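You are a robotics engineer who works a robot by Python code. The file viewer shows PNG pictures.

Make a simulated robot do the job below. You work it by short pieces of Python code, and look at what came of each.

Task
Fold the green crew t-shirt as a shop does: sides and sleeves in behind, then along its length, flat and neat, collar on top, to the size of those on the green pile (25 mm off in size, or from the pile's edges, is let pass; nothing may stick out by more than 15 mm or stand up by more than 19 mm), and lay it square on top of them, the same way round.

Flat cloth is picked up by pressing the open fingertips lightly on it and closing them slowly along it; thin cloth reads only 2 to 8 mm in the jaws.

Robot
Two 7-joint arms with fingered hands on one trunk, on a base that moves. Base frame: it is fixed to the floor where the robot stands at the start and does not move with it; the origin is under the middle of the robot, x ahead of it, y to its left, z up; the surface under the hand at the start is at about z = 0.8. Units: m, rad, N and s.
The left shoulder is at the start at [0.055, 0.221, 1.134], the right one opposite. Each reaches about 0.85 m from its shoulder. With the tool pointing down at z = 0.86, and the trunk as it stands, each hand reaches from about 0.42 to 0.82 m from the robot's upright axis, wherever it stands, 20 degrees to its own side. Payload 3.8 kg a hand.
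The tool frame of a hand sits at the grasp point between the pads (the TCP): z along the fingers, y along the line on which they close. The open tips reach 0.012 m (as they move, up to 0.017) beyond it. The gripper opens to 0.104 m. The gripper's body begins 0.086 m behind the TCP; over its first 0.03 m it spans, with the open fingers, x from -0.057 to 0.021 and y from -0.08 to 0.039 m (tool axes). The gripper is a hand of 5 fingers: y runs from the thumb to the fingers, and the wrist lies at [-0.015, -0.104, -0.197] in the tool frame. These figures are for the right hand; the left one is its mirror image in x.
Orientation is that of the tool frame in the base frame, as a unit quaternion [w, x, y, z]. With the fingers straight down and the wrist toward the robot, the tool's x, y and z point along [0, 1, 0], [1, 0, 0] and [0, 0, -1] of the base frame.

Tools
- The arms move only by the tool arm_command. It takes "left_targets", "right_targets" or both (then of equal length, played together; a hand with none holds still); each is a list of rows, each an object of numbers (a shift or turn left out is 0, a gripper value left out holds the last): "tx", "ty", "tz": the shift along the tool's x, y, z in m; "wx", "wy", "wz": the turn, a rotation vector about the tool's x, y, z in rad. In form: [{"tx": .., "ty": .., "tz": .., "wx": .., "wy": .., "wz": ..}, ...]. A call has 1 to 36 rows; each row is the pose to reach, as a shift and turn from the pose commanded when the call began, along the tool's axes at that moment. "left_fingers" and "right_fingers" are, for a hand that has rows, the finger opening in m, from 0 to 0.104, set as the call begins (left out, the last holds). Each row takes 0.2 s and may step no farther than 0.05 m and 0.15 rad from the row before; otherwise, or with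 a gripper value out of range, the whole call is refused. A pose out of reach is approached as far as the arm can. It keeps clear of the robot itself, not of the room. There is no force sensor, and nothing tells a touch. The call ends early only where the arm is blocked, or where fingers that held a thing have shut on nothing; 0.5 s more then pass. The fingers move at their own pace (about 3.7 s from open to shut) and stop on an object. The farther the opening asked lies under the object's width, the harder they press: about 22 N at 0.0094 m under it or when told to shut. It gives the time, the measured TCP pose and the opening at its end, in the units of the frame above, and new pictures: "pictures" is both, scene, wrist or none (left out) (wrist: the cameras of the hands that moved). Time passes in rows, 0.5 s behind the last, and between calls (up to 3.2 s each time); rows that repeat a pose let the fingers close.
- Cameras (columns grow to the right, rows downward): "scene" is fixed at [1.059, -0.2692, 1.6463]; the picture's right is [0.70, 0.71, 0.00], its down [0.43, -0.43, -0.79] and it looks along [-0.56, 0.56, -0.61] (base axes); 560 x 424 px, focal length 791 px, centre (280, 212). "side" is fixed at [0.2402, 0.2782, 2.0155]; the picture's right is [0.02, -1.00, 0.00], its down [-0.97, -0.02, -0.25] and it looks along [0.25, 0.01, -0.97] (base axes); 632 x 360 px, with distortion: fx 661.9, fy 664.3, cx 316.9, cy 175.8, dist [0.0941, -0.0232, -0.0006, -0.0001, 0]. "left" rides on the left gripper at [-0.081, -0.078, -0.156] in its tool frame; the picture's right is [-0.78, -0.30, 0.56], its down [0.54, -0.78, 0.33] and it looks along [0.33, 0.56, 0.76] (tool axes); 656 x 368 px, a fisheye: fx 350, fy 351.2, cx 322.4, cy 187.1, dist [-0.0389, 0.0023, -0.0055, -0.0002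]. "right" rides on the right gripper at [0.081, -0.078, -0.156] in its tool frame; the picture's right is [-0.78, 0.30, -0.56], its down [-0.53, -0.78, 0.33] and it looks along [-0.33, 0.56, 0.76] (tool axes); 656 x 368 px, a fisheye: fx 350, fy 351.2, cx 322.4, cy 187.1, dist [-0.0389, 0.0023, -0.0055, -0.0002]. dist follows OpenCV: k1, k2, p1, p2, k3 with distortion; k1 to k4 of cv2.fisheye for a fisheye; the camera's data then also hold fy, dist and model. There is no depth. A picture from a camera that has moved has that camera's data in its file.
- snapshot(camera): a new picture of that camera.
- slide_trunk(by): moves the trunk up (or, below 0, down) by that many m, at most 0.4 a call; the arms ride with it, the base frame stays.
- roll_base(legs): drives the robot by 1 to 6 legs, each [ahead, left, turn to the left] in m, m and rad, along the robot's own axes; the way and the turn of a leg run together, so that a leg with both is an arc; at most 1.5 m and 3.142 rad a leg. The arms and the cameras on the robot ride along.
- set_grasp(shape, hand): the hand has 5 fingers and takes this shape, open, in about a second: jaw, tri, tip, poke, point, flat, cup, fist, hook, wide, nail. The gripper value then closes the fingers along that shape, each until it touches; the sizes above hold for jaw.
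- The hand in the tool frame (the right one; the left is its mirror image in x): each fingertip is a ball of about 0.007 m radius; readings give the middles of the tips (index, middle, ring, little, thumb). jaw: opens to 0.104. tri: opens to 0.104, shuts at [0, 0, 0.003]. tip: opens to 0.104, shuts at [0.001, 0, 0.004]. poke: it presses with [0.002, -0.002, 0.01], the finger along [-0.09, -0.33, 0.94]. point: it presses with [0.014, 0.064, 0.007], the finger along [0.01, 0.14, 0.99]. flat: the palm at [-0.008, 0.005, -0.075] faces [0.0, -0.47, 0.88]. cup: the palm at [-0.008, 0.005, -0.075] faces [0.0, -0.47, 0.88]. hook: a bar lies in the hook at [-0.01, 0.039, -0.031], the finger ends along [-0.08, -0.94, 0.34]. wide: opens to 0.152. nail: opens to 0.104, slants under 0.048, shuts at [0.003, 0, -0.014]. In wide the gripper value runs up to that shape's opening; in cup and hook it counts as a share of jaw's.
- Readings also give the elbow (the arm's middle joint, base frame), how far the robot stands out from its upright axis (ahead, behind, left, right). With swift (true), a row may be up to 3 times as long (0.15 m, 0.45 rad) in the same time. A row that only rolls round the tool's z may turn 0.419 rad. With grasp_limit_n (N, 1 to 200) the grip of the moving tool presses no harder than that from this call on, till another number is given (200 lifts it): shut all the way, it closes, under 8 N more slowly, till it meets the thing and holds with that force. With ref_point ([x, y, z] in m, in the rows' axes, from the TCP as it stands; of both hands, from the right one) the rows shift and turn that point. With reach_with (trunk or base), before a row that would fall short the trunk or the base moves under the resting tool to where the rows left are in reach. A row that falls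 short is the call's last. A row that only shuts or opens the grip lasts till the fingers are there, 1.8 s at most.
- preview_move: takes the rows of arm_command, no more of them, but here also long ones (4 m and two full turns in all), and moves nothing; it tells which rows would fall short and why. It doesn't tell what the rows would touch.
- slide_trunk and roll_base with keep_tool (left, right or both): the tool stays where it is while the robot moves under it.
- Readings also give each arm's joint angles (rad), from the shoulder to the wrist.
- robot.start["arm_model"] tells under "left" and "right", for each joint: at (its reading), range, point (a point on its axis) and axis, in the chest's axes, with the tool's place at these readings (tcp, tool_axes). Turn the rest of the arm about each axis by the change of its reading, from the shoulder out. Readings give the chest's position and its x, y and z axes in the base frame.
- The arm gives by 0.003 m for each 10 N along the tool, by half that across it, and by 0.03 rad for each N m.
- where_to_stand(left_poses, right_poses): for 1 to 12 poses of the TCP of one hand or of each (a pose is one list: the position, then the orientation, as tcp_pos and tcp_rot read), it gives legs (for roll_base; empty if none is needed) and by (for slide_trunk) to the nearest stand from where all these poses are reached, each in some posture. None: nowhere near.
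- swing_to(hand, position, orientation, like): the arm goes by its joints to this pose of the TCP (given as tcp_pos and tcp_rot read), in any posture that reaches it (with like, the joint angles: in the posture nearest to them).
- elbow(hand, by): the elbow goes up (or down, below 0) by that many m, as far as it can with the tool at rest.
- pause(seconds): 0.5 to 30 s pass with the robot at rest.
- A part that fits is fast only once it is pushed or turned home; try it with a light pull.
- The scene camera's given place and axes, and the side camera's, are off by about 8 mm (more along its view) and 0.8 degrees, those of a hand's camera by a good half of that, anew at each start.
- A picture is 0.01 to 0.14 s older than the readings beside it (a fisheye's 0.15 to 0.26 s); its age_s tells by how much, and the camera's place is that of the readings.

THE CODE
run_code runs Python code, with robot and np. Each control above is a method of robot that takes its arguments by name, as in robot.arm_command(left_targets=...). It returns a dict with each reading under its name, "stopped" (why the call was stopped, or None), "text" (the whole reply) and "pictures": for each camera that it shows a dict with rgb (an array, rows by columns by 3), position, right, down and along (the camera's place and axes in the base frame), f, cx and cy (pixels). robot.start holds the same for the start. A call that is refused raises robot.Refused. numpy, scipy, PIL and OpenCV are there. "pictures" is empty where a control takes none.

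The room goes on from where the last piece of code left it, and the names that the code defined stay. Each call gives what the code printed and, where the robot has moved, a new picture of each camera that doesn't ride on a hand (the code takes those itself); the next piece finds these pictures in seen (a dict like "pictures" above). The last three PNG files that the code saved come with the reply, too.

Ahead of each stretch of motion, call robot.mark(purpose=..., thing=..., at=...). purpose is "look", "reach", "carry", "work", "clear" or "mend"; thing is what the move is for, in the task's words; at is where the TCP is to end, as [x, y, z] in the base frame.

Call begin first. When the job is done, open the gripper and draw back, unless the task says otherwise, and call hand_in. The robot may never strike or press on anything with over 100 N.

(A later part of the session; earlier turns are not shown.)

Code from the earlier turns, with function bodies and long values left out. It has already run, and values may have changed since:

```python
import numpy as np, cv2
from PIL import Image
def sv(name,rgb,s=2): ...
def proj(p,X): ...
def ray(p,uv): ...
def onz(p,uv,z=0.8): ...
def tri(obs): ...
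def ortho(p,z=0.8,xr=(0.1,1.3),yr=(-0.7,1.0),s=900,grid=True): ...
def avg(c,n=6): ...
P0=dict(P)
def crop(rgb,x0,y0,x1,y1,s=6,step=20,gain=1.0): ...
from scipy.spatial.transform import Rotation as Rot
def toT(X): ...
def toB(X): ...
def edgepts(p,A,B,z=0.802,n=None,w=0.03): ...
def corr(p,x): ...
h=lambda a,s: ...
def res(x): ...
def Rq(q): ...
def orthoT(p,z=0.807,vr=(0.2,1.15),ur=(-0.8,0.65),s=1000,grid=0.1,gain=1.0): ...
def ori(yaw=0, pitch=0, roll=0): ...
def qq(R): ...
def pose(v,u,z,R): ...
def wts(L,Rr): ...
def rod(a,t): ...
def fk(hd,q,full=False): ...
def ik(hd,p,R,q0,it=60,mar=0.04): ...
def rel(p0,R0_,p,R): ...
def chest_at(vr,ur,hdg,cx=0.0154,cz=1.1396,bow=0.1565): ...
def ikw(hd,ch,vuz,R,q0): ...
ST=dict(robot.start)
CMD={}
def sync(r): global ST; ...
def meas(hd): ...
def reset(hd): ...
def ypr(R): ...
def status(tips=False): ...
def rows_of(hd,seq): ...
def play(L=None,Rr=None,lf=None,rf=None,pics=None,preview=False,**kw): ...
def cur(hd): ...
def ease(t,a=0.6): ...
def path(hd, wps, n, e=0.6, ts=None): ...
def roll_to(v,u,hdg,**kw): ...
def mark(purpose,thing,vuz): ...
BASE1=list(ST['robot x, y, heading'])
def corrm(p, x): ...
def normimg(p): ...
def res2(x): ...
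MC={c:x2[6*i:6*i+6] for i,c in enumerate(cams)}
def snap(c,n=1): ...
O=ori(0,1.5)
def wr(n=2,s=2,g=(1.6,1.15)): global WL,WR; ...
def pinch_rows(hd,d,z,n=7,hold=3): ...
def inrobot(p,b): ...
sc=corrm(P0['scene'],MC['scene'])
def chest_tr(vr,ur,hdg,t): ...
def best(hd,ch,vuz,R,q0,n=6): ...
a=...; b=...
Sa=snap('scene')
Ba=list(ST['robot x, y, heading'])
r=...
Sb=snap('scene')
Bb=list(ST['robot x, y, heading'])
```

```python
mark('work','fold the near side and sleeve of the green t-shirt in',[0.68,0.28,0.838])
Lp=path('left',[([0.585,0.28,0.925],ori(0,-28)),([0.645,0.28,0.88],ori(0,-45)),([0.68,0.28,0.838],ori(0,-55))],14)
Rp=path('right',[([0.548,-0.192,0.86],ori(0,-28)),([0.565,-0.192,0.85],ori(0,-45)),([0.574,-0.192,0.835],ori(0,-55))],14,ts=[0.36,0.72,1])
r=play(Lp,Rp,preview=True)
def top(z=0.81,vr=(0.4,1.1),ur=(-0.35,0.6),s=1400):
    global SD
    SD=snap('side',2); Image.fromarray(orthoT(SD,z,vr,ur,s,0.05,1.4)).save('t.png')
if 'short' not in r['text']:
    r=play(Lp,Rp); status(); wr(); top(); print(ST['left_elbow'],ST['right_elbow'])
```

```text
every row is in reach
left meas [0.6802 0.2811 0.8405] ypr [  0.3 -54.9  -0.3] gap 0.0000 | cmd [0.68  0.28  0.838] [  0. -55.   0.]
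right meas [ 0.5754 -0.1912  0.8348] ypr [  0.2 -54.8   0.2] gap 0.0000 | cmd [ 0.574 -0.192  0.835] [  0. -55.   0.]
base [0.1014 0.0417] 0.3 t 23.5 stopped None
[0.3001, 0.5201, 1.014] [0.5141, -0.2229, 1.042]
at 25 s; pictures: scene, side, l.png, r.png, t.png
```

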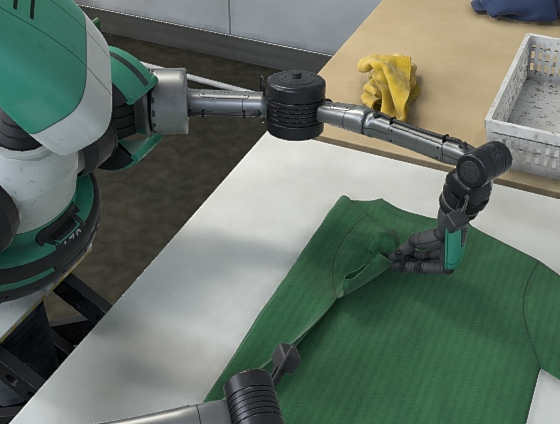

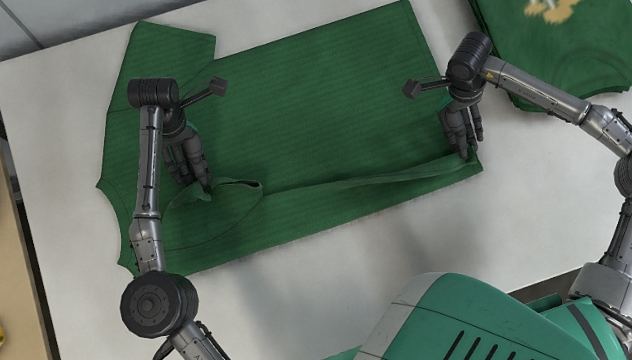

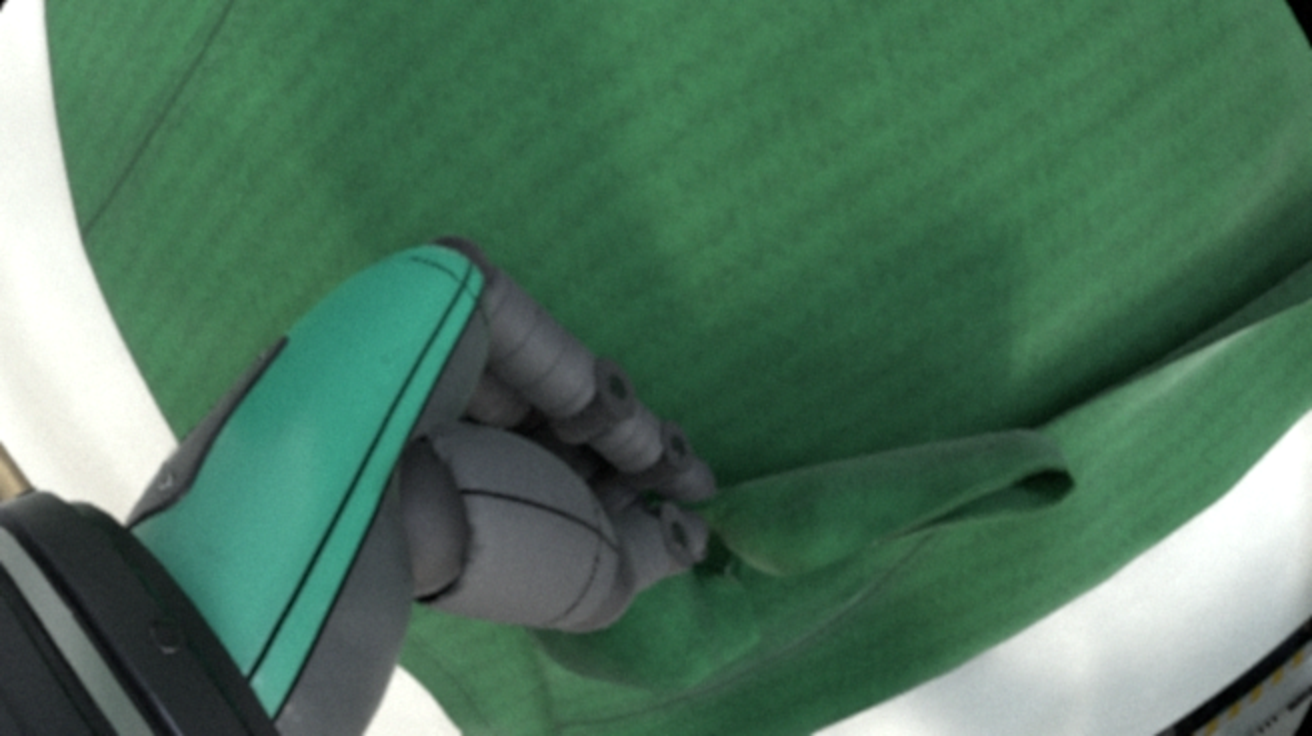

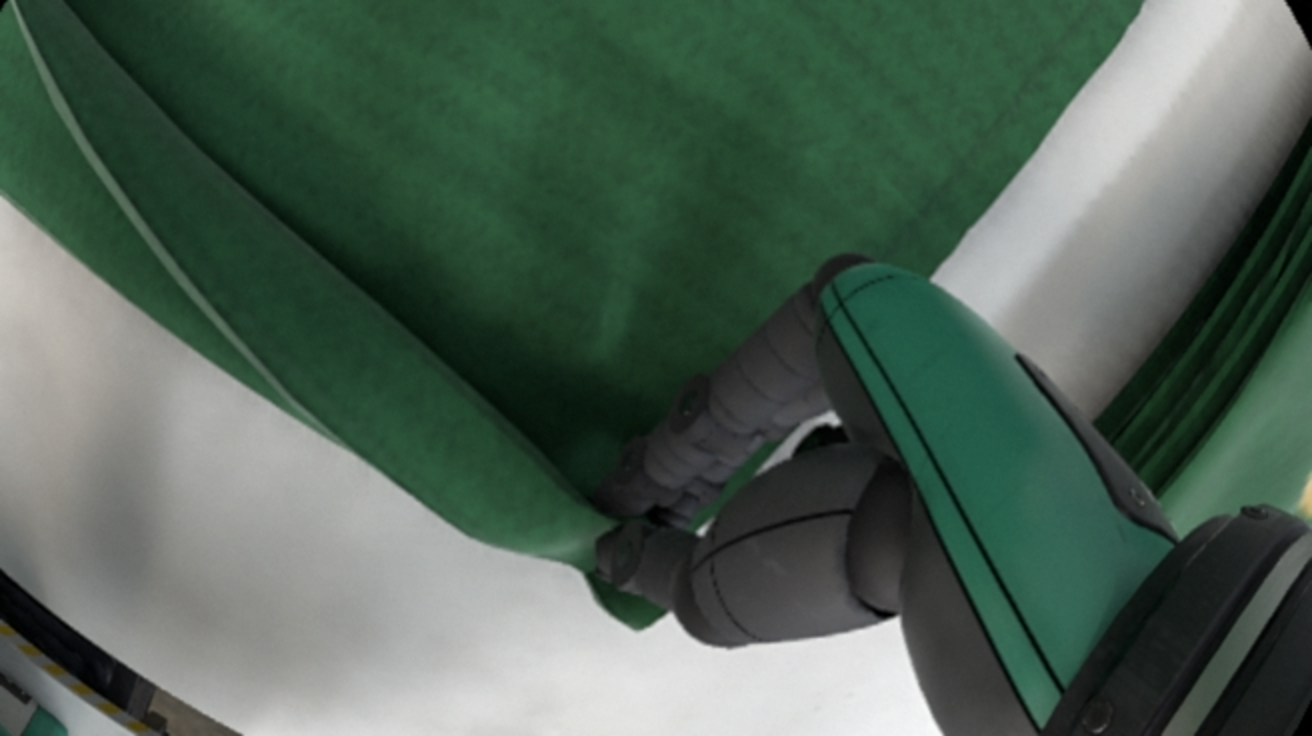

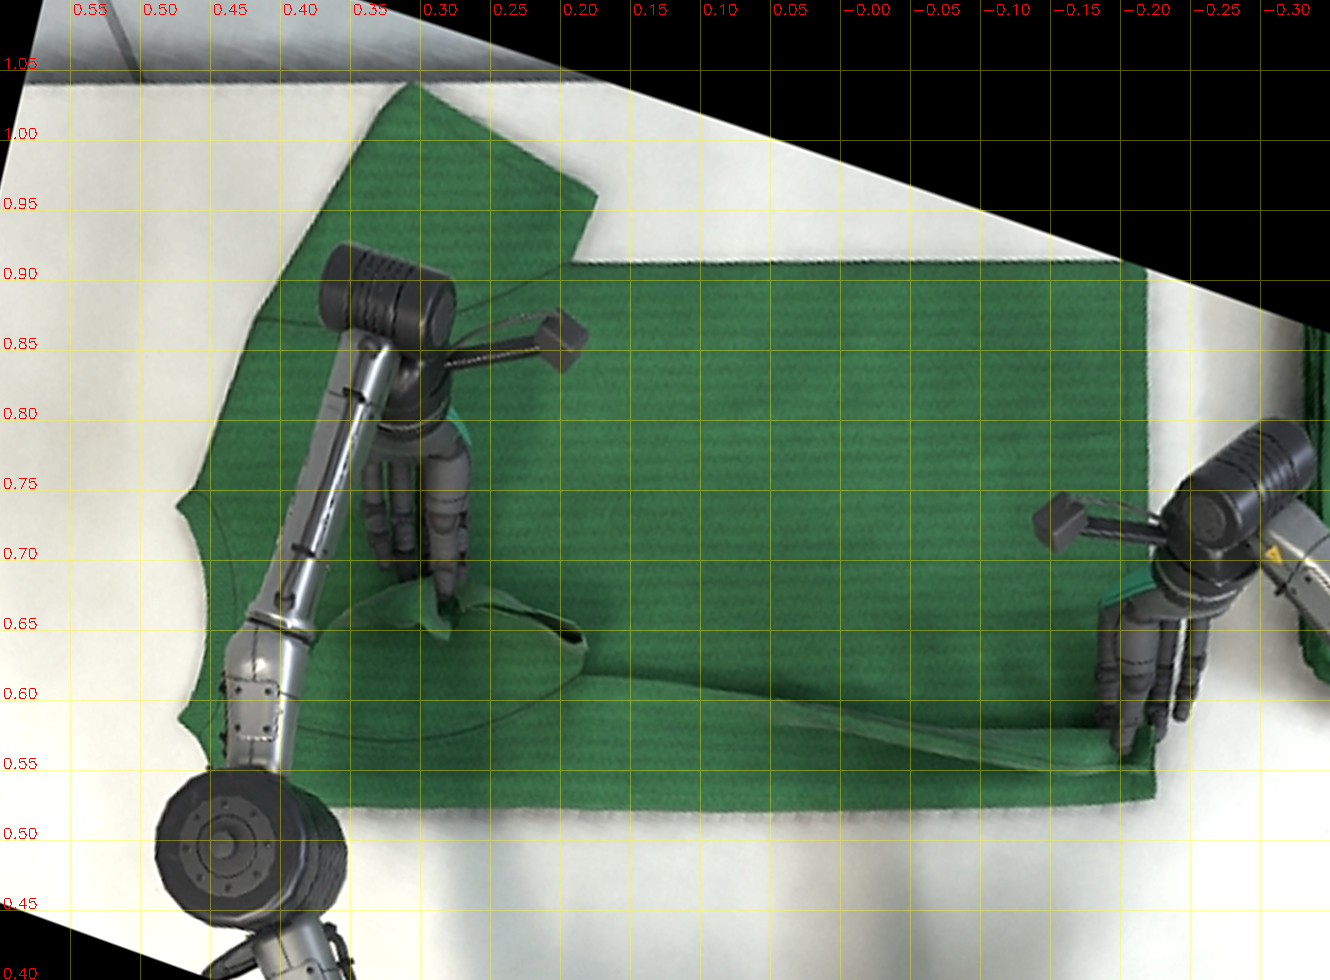

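```python
O55=ori(0,-55)
r=play(path('left',[([0.692,0.28,0.835],O55)],2),path('right',[([0.582,-0.192,0.834],O55)],2))
mark('clear','near side of the green t-shirt',[0.78,0.28,0.90])
Lp=path('left',[([0.694,0.28,0.840],O55),([0.73,0.28,0.845],ori(0,-42)),([0.78,0.28,0.90],ori(0,-15))],14,e=0.3,ts=[0.3,0.6,1])
Rp=path('right',[([0.584,-0.192,0.839],O55),([0.635,-0.192,0.842],ori(0,-42)),([0.72,-0.192,0.90],ori(0,-15))],14,e=0.3,ts=[0.3,0.6,1])
r=play(Lp,Rp,preview=True)
if 'short' not in r['text']:
    r=play(Lp,Rp,lf=0.034,rf=0.034); status(); wr(); top()
```

```text
every row is in reach
left meas [0.7808 0.2815 0.9027] ypr [  0.1 -14.9  -0.3] gap 0.0332 | cmd [0.78 0.28 0.9 ] [  0. -15.   0.]
right meas [ 0.7218 -0.1917  0.9012] ypr [ -0.  -15.    0.2] gap 0.0341 | cmd [ 0.72  -0.192  0.9  ] [  0. -15.   0.]
base [0.1014 0.0417] 0.3 t 32.9 stopped None
at 33 s; pictures: scene, side, l.png, r.png, t.png
```

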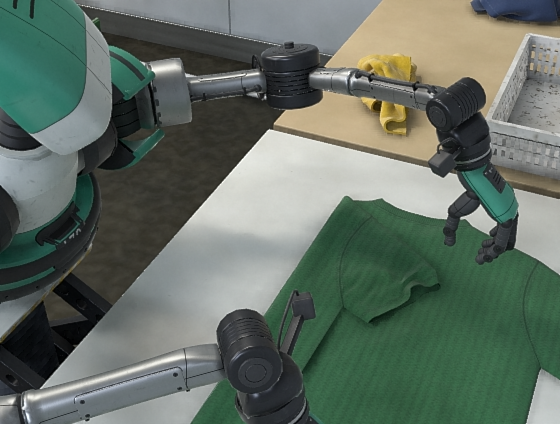

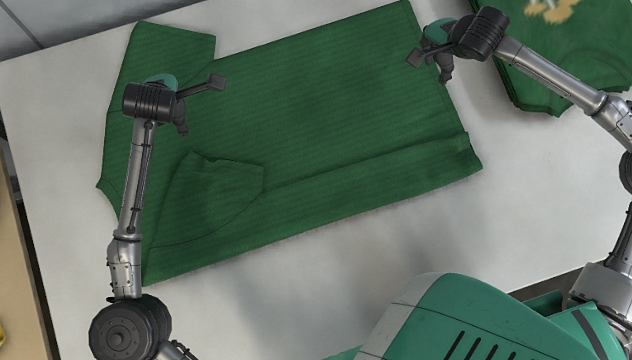

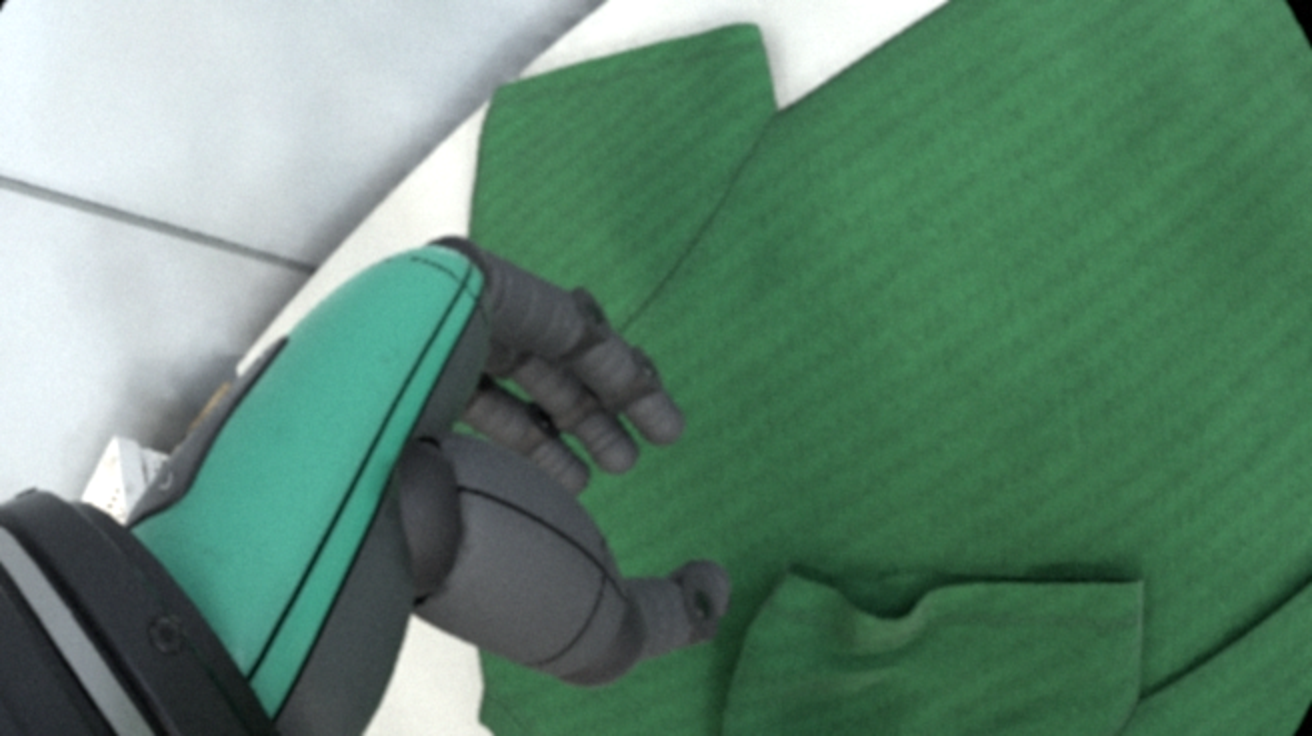

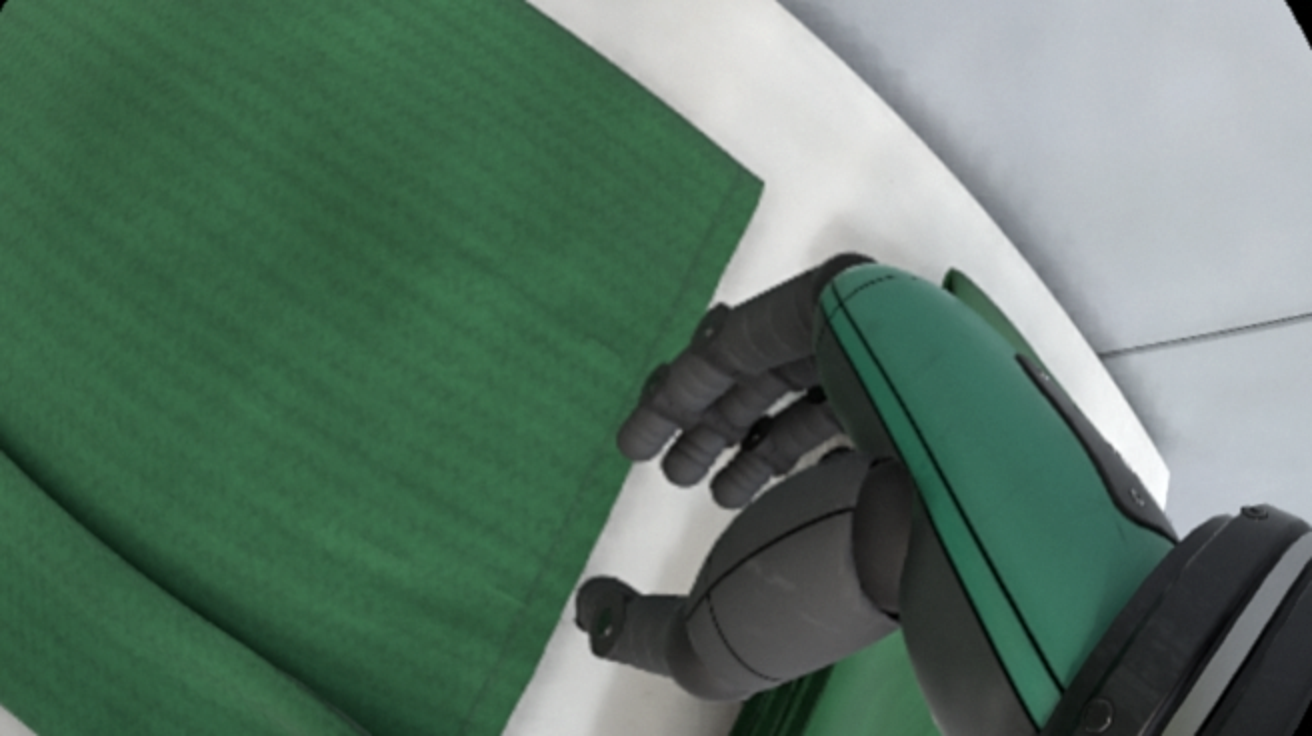

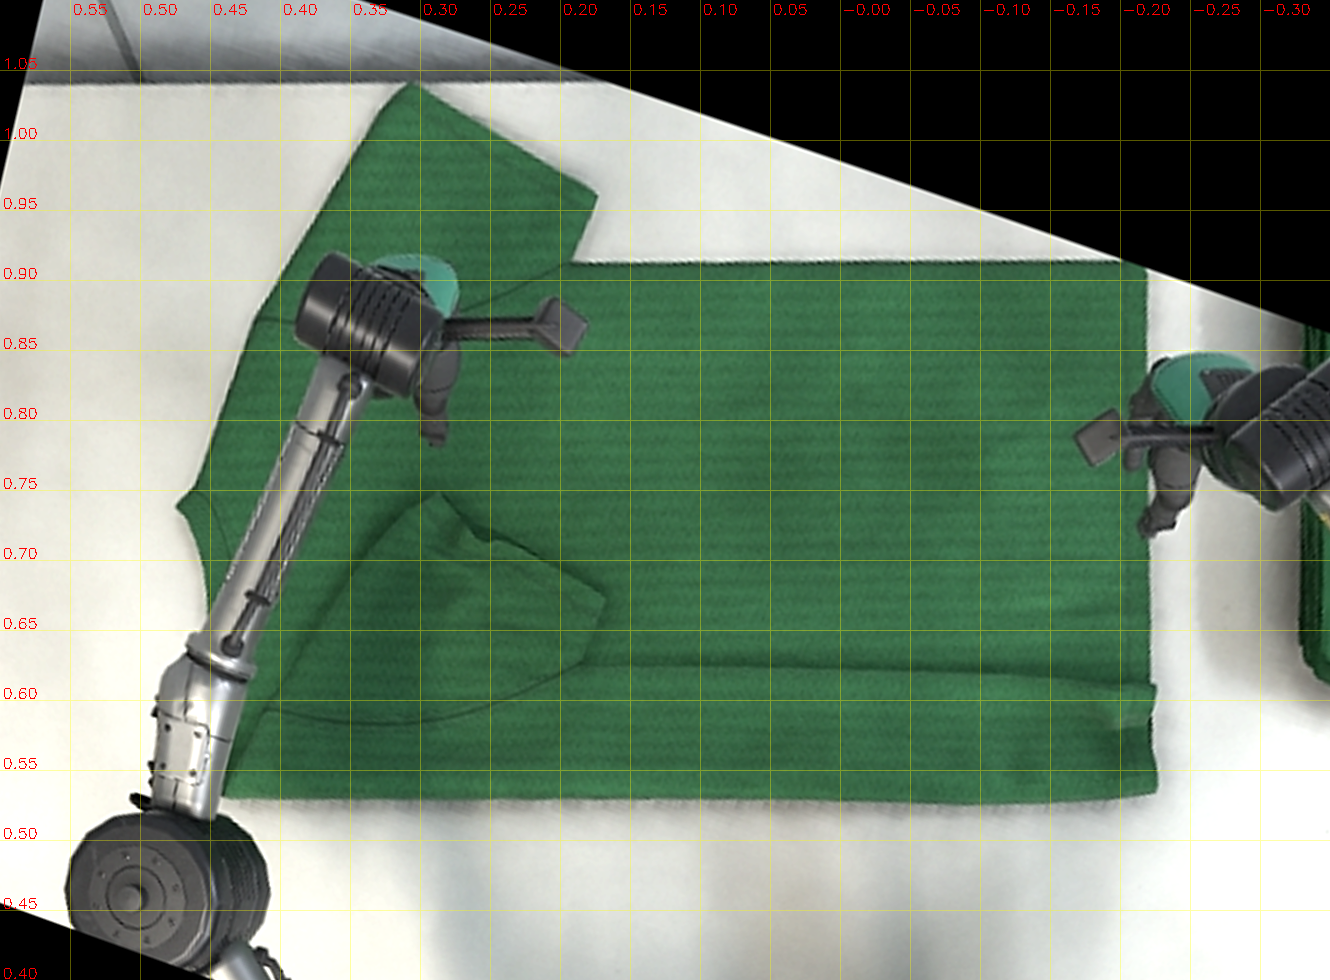

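```python
a=inrobot(Sa,Ba); b=inrobot(Sb,Bb)
for nm,u1,u2 in(('screw',(18.5,253.5),(86,249)),('screw2',(24,231),(98,227)),('screw3',(4,277),(65,270)),('plate',(20,266),(91,249)),('flap',(33,191),(115,169))):
    print(nm,tri([(a,u1),(b,u2)]))
for uv in((66,228),(76,237),(68,252),(65,270),(86,249)):
    d=ray(b,[uv])[0]; o=b['position']; print(uv,[np.round(o+d*(y-o[1])/d[1],3) for y in(-0.02,0,0.02,0.05)])
d=ray(a,[(30,378)])[0]; o=a['position']; print('knee',[np.round(o+d*(y-o[1])/d[1],3) for y in(-0.02,0,0.02,0.05)])
for v in(0.92,0.94,0.96,0.98):
    r=robot.preview_move(left_targets=rows_of('left',[([v,0.275,0.809],ori(0,0))])); print(v,r['text'].split('\n')[0][:260])
Image.fromarray(crop(snap('scene')['rgb'],0,100,200,424,3,gain=1.8)).save('a.png')
```

```text
screw (array([-0.0109,  0.2149,  0.6983]), [array([0.5, 8.8]), array([-0.5, -8.6])])
screw2 (array([0.0716, 0.163 , 0.8163]), [array([0.5, 9.8]), array([-0.5, -9.5])])
screw3 (array([-0.1382,  0.2795,  0.5428]), [array([0.6, 6.6]), array([-0.7, -6.5])])
plate (array([0.0347, 0.1736, 0.7323]), [array([0.7, 3.1]), array([-0.8, -3.1])])
flap (array([0.1533, 0.1257, 0.9646]), [array([0.3, 1. ]), array([-0.3, -1.1])])
(66, 228) [array([ 0.17, -0.02,  0.96]), array([0.151, 0.   , 0.939]), array([0.132, 0.02 , 0.918]), array([0.104, 0.05 , 0.887])]
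(76, 237) [array([ 0.185, -0.02 ,  0.949]), array([0.166, 0.   , 0.928]), array([0.148, 0.02 , 0.907]), array([0.12 , 0.05 , 0.875])]
(68, 252) [array([ 0.165, -0.02 ,  0.915]), array([0.146, 0.   , 0.892]), array([0.127, 0.02 , 0.87 ]), array([0.098, 0.05 , 0.837])]
(65, 270) [array([ 0.152, -0.02 ,  0.876]), array([0.132, 0.   , 0.852]), array([0.113, 0.02 , 0.829]), array([0.084, 0.05 , 0.794])]
(86, 249) [array([ 0.199, -0.02 ,  0.932]), array([0.18, 0.  , 0.91]), array([0.162, 0.02 , 0.889]), array([0.135, 0.05 , 0.856])]
knee [array([ 0.21, -0.02,  0.74]), array([0.186, 0.   , 0.708]), array([0.162, 0.02 , 0.675]), array([0.127, 0.05 , 0.626])]
0.92 every row is in reach
0.94 left hand would fall short: row 1 (row 1: the arm is stretched; short by 0.03 m and 0.035 rad; the last pose is in reach with the trunk moved by -0.05 m; with reach_with the robot looks for a place from which the rows are in reach)
0.96 left hand would fall short: row 1 (row 1: the arm is stretched; short by 0.06 m and 0.07 rad; the last pose is in reach with the trunk moved by -0.1 m; with reach_with the robot looks for a place from which the rows are in reach)
0.98 left hand would fall short: row 1 (row 1: the arm is stretched; short by 0.087 m and 0.105 rad; no clear posture reaches the last pose from here; it does with the base 0.2 m ahead and 0.0 to the left; with reach_with the robot looks for a place from which the
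at 33 s; pictures: scene, side, a.png
```

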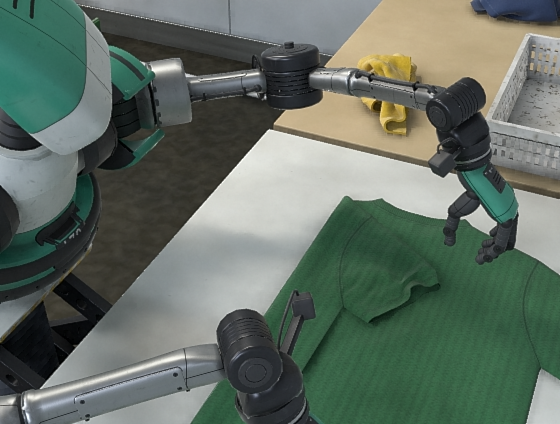

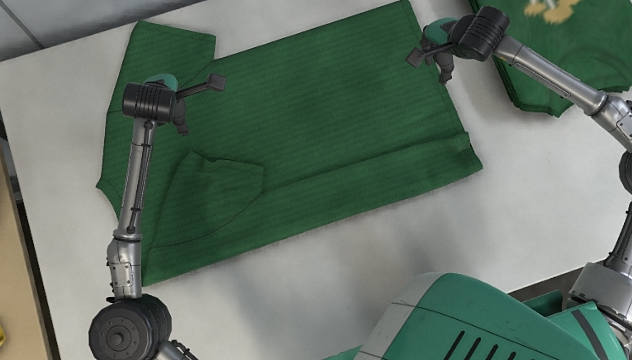

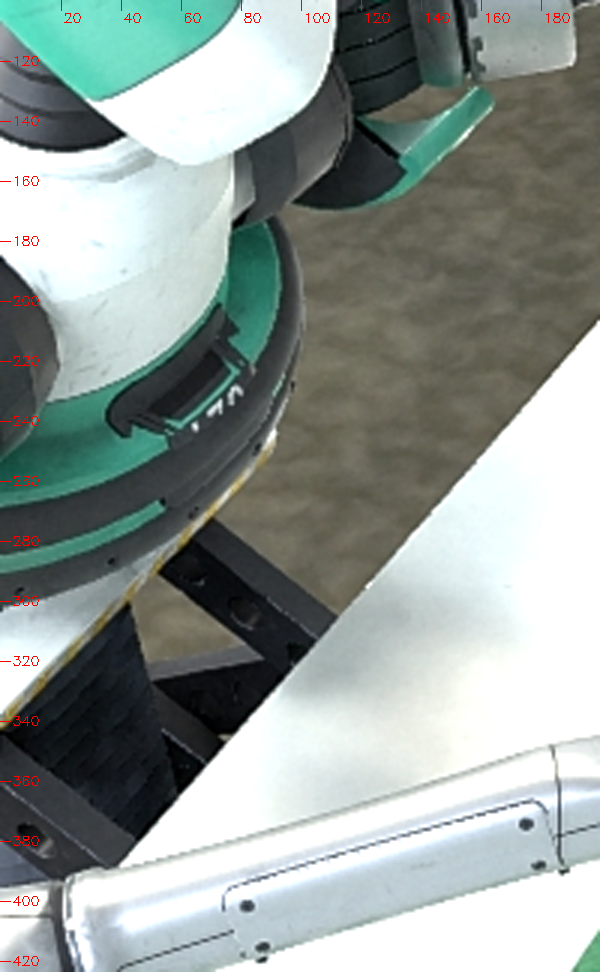

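```python
mark('reach','far sleeve and hem corner of the green t-shirt',[0.975,0.26,0.83])
r=roll_to(0.105,0.075,-12,keep_tool='both'); status()
r=sync(robot.slide_trunk(by=-0.04,keep_tool='both')); status(); print(ST['chest position'],ST['chest axes'][0],ST['trunk travel left (down, up)'])
Lp=path('left',[([0.93,0.264,0.87],ori(0,0)),([0.973,0.26,0.83],O)],9)
Rp=path('right',[([0.84,-0.19,0.87],ori(0,0)),([0.881,-0.19,0.83],O)],9)
r=play(Lp+[([0.975,0.26,0.809],O)],Rp+[([0.883,-0.19,0.809],O)],preview=True)
if 'short' not in r['text']:
    r=play(Lp,Rp,lf=0.04,rf=0.04); status(True); wr(); print(ST['left_elbow'],ST['right_elbow'],ST['left_joint angles'])
```

```text
left meas [0.7804 0.282  0.9034] ypr [  0.3 -14.9  -0.1] gap 0.0332 | cmd [0.78 0.28 0.9 ] [  0. -15.   0.]
right meas [ 0.7215 -0.1918  0.9017] ypr [ -0.  -15.    0.4] gap 0.0341 | cmd [ 0.72  -0.192  0.9  ] [  0. -15.   0.]
base [0.1077 0.0778] -12.2 t 35.3 stopped None
left meas [0.7805 0.2825 0.9039] ypr [  0.3 -14.9  -0.2] gap 0.0332 | cmd [0.78 0.28 0.9 ] [  0. -15.   0.]
right meas [ 0.7215 -0.1917  0.9025] ypr [ -0.  -14.8   0.4] gap 0.0341 | cmd [ 0.72  -0.192  0.9  ] [  0. -15.   0.]
base [0.1076 0.0778] -12.2 t 36.7 stopped None
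[0.1487, 0.1172, 0.9831] [0.9187, 0.1379, -0.3702] [-0.073, 0.383]
every row is in reach
left meas [0.9732 0.2635 0.8335] ypr [ 0.4  1.5 -0.4] gap 0.0384 | cmd [0.973 0.26  0.83 ] [ 0.   1.5 -0. ]
   tips [[-0.006, 0.027, 0.0042], [0.0106, 0.0274, 0.0041], [0.0271, 0.0263, 0.0013], [0.0431, 0.0294, -0.0117], [0.0001, -0.0278, 0.0028]]
right meas [ 0.8829 -0.1894  0.832 ] ypr [-0.2  1.7  0.4] gap 0.0387 | cmd [ 0.881 -0.19   0.83 ] [ 0.   1.5 -0. ]
   tips [[0.0059, 0.0268, 0.0039], [-0.0105, 0.0273, 0.0033], [-0.0272, 0.0268, 0.0017], [-0.0426, 0.0288, -0.0125], [-0.0001, -0.0276, 0.0035]]
base [0.1077 0.0778] -12.2 t 39.0 stopped None
[0.3891, 0.5161, 0.976] [0.5109, -0.083, 0.9929] [1.963, 0.588, -1.307, 0.695, 1.159, -1.108, 0.339]
at 39 s; pictures: scene, side, l.png, r.png
```

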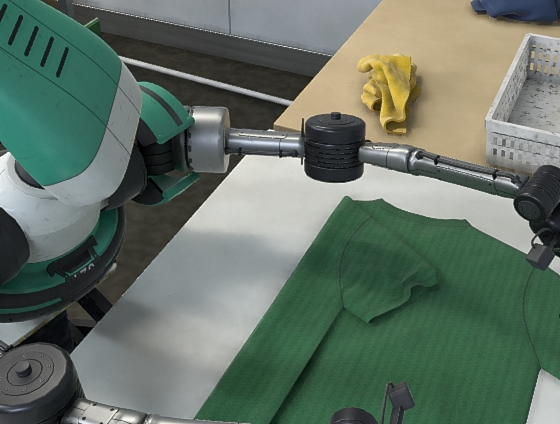

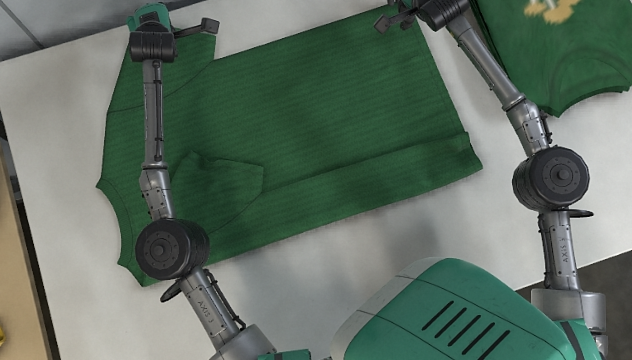

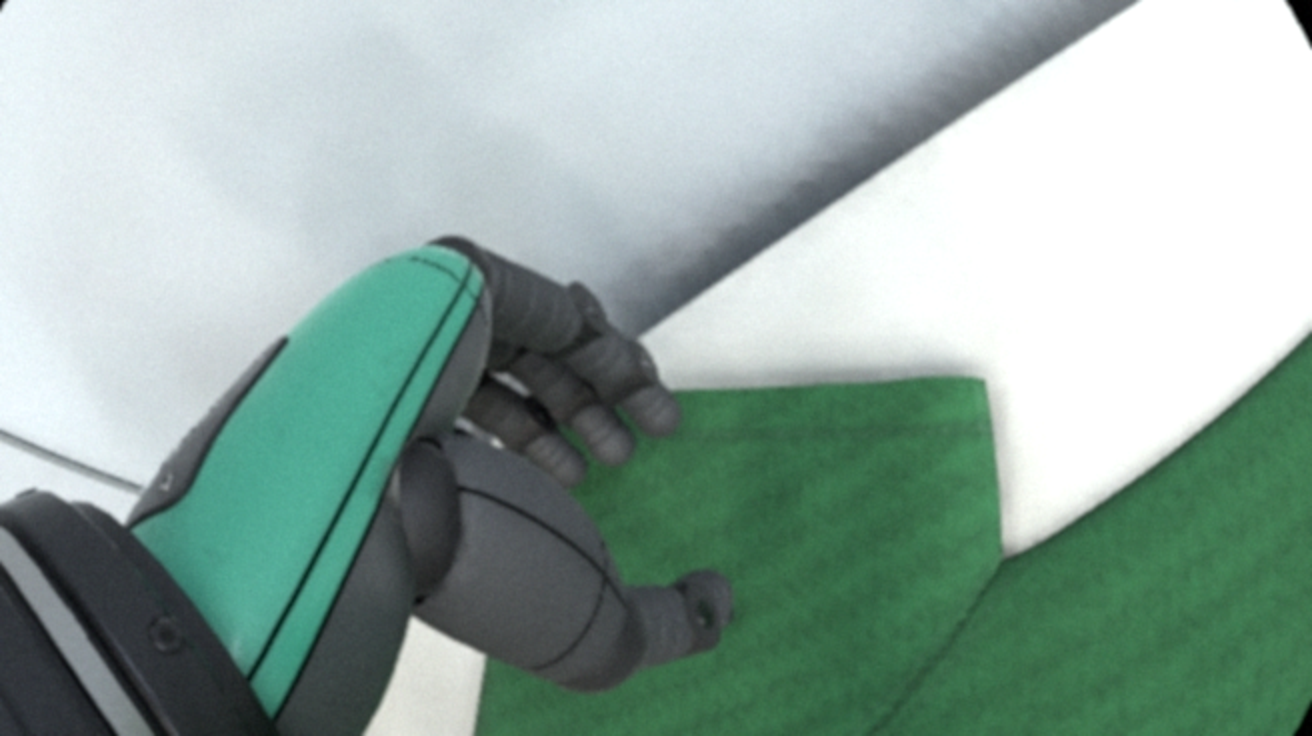

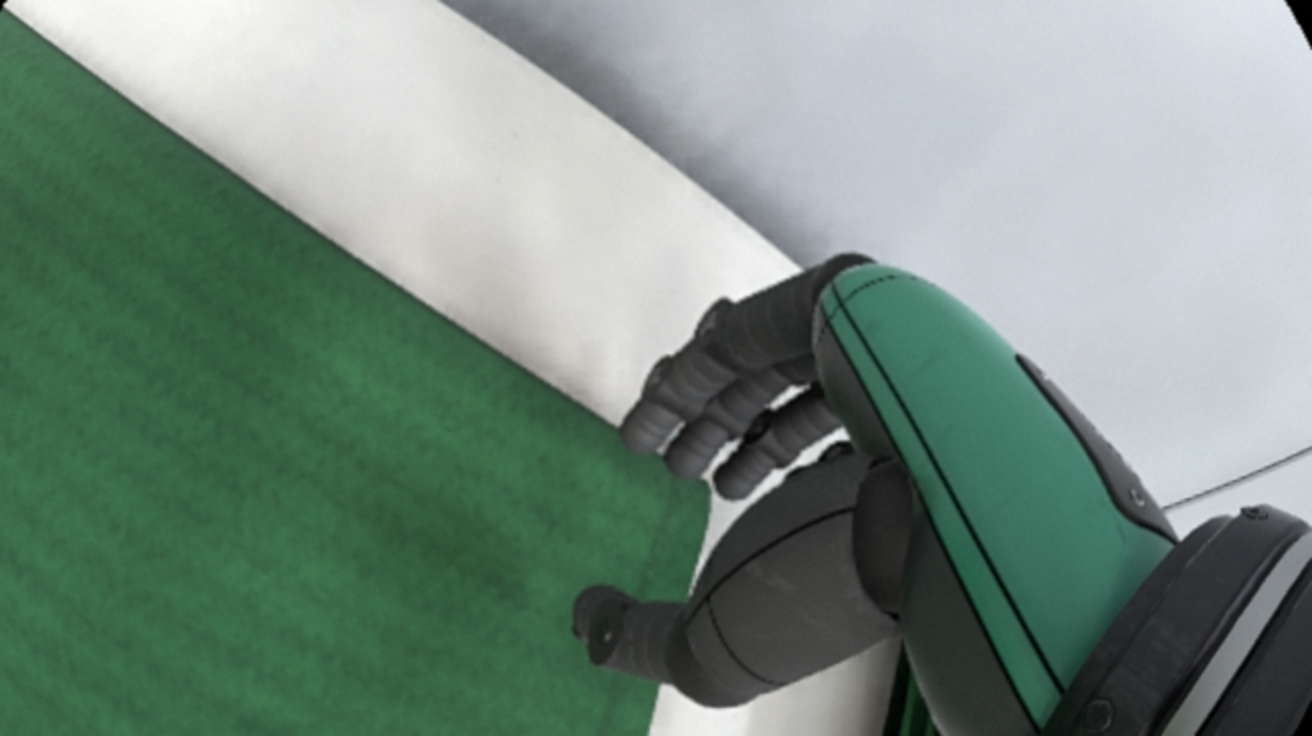

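```python
def resync():
    for hd,bz in(('left',0.0012),('right',0.0006)):
        p,R=meas(hd); CMD[hd]=(p-np.array([0,0,bz]),CMD[hd][1])
resync()
for z in(0.804,):
    print('L hem',toT(onz(WL,[h((690,390),2),h((985,380),2),h((1003,558),2),h((640,335),2),h((1130,3),2)],z))[:,:2].round(4).tolist())
    print('R edge',toT(onz(WR,[h((610,423),2),h((300,215),2),h((709,484),2),h((655,720),2)],z))[:,:2].round(4).tolist())
mark('reach','far sleeve and hem corner of the green t-shirt',[0.976,0.262,0.81])
r=play(path('left',[([0.976,0.262,0.8105],O)],4),path('right',[([0.882,-0.192,0.8105],O)],4)); status(); wr()
```

```text
L hem [[1.0193, 0.2557], [0.968, 0.1729], [0.9226, 0.1916], [1.0514, 0.266], [1.0514, 0.037]]
R edge [[0.9217, -0.1838], [0.9223, -0.0639], [0.9222, -0.2271], [0.8375, -0.2319]]
left meas [0.9762 0.2619 0.8131] ypr [ 0.4  1.6 -0.3] gap 0.0384 | cmd [0.976  0.262  0.8105] [0.  1.5 0. ]
right meas [ 0.8814 -0.1919  0.814 ] ypr [-0.2  1.6  0.4] gap 0.0387 | cmd [ 0.882  -0.192   0.8105] [0.  1.5 0. ]
base [0.1077 0.0778] -12.2 t 40.2 stopped None
at 40 s; pictures: scene, side, l.png, r.png
```

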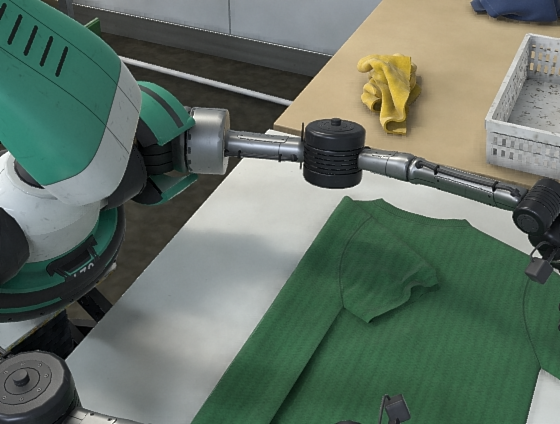

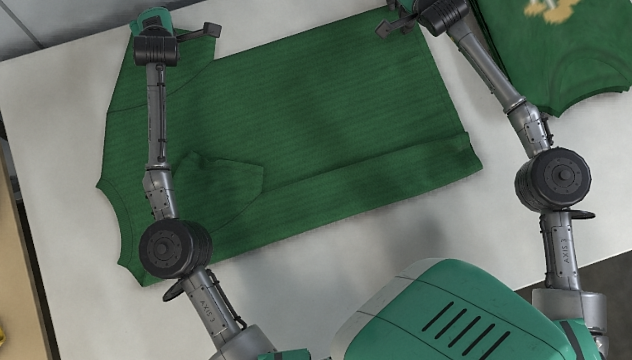

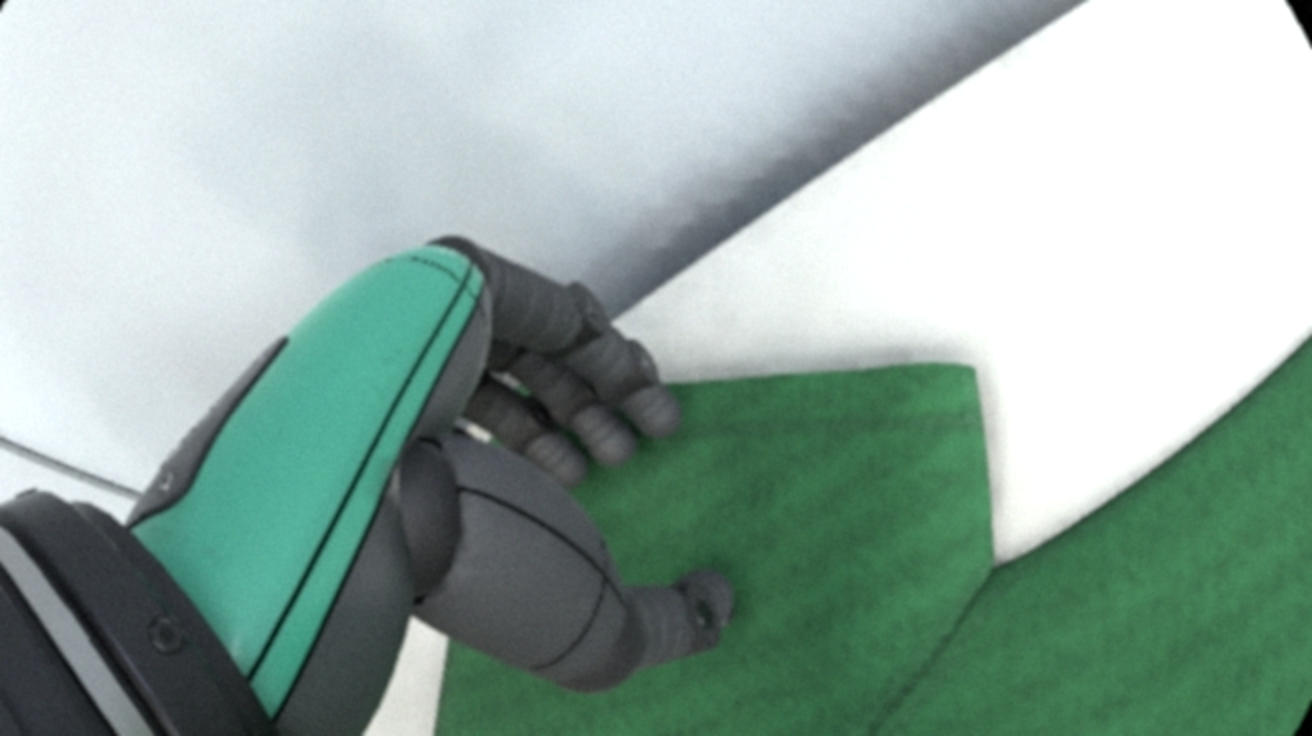

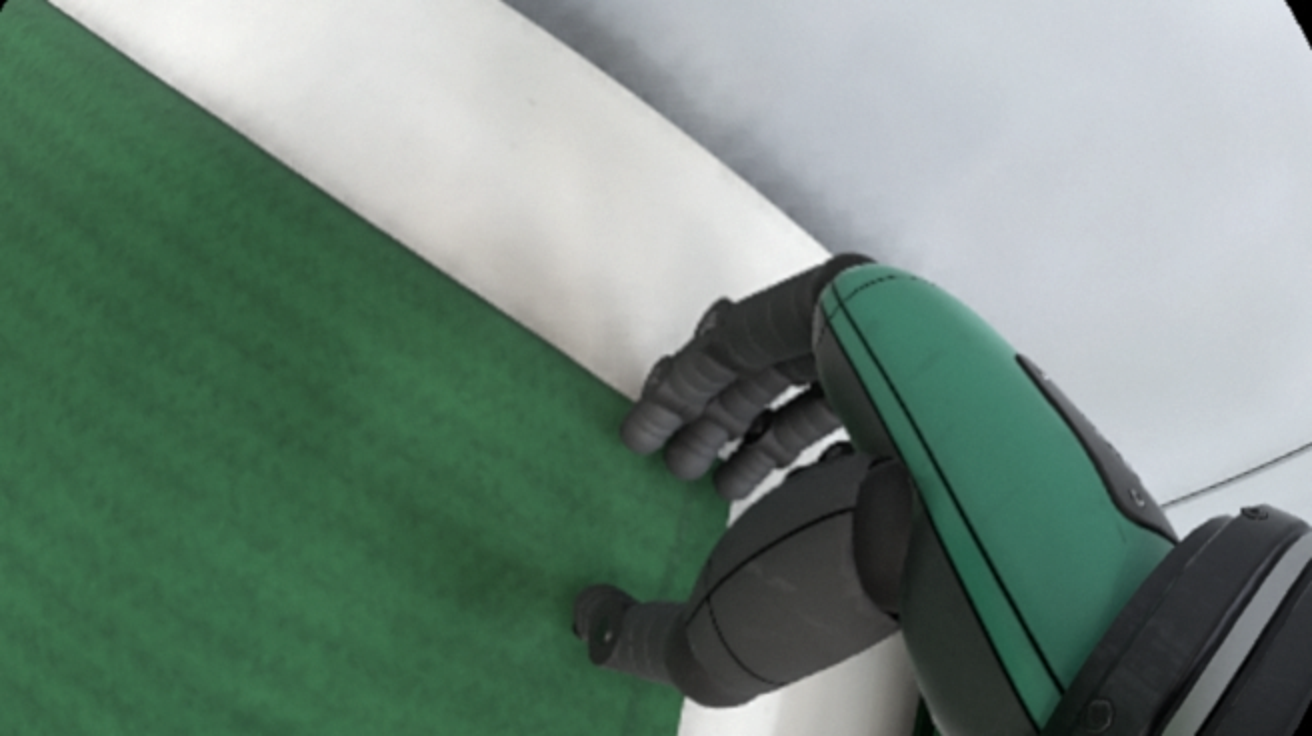

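```python
mark('work','pinch the far sleeve and hem corner of the green t-shirt',[0.958,0.262,0.809])
r=play(pinch_rows('left',[-0.0176,0],0.8095,7,2),pinch_rows('right',[-0.0176,0],0.8105,7,2),lf=0,rf=0); status(True)
wr(); Image.fromarray(np.hstack([np.clip(WL['rgb']*1.6,0,255).astype(np.uint8),WR['rgb']])).save('a.png')
mark('work','fold the far side and sleeve of the green t-shirt in',[0.81,0.262,0.93])
Lp=path('left',[([0.944,0.262,0.845],ori(0,3)),([0.89,0.262,0.90],ori(0,9)),([0.815,0.262,0.93],ori(0,16))],12,ts=[0.22,0.6,1])
Rp=path('right',[([0.858,-0.192,0.829],ori(0,3)),([0.835,-0.192,0.85],ori(0,9)),([0.807,-0.192,0.861],ori(0,16))],12,ts=[0.22,0.6,1])
r=play(Lp,Rp,preview=True)
if 'short' not in r['text']:
    r=play(Lp,Rp); status(); wr()
```

```text
left meas [0.958  0.2617 0.812 ] ypr [ 0.3  1.5 -0.4] gap 0.0000 | cmd [0.9584 0.262  0.8095] [0.  1.5 0. ]
   tips [[-0.0067, 0.0032, 0.0036], [0.0109, 0.0034, 0.0041], [0.0274, -0.0001, -0.0004], [0.0427, 0.002, -0.0125], [0.0015, -0.0073, 0.0042]]
right meas [ 0.8641 -0.1915  0.8145] ypr [-0.2  1.6  0.4] gap 0.0000 | cmd [ 0.8644 -0.192   0.8105] [0.  1.5 0. ]
   tips [[0.008, 0.0021, 0.0044], [-0.011, 0.0012, 0.0033], [-0.0275, 0.0005, 0.0007], [-0.0423, 0.002, -0.0137], [0.001, -0.0087, 0.0045]]
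base [0.1077 0.0778] -12.2 t 42.4 stopped None
every row is in reach
left meas [0.8151 0.2611 0.931 ] ypr [ 0.7 15.8 -0.1] gap 0.0000 | cmd [0.815 0.262 0.93 ] [-0. 16.  0.]
right meas [ 0.8063 -0.192   0.8614] ypr [-0.3 16.   0.6] gap 0.0000 | cmd [ 0.807 -0.192  0.861] [-0. 16.  0.]
base [0.1077 0.0778] -12.2 t 46.0 stopped None
at 46 s; pictures: scene, side, a.png, l.png, r.png
```

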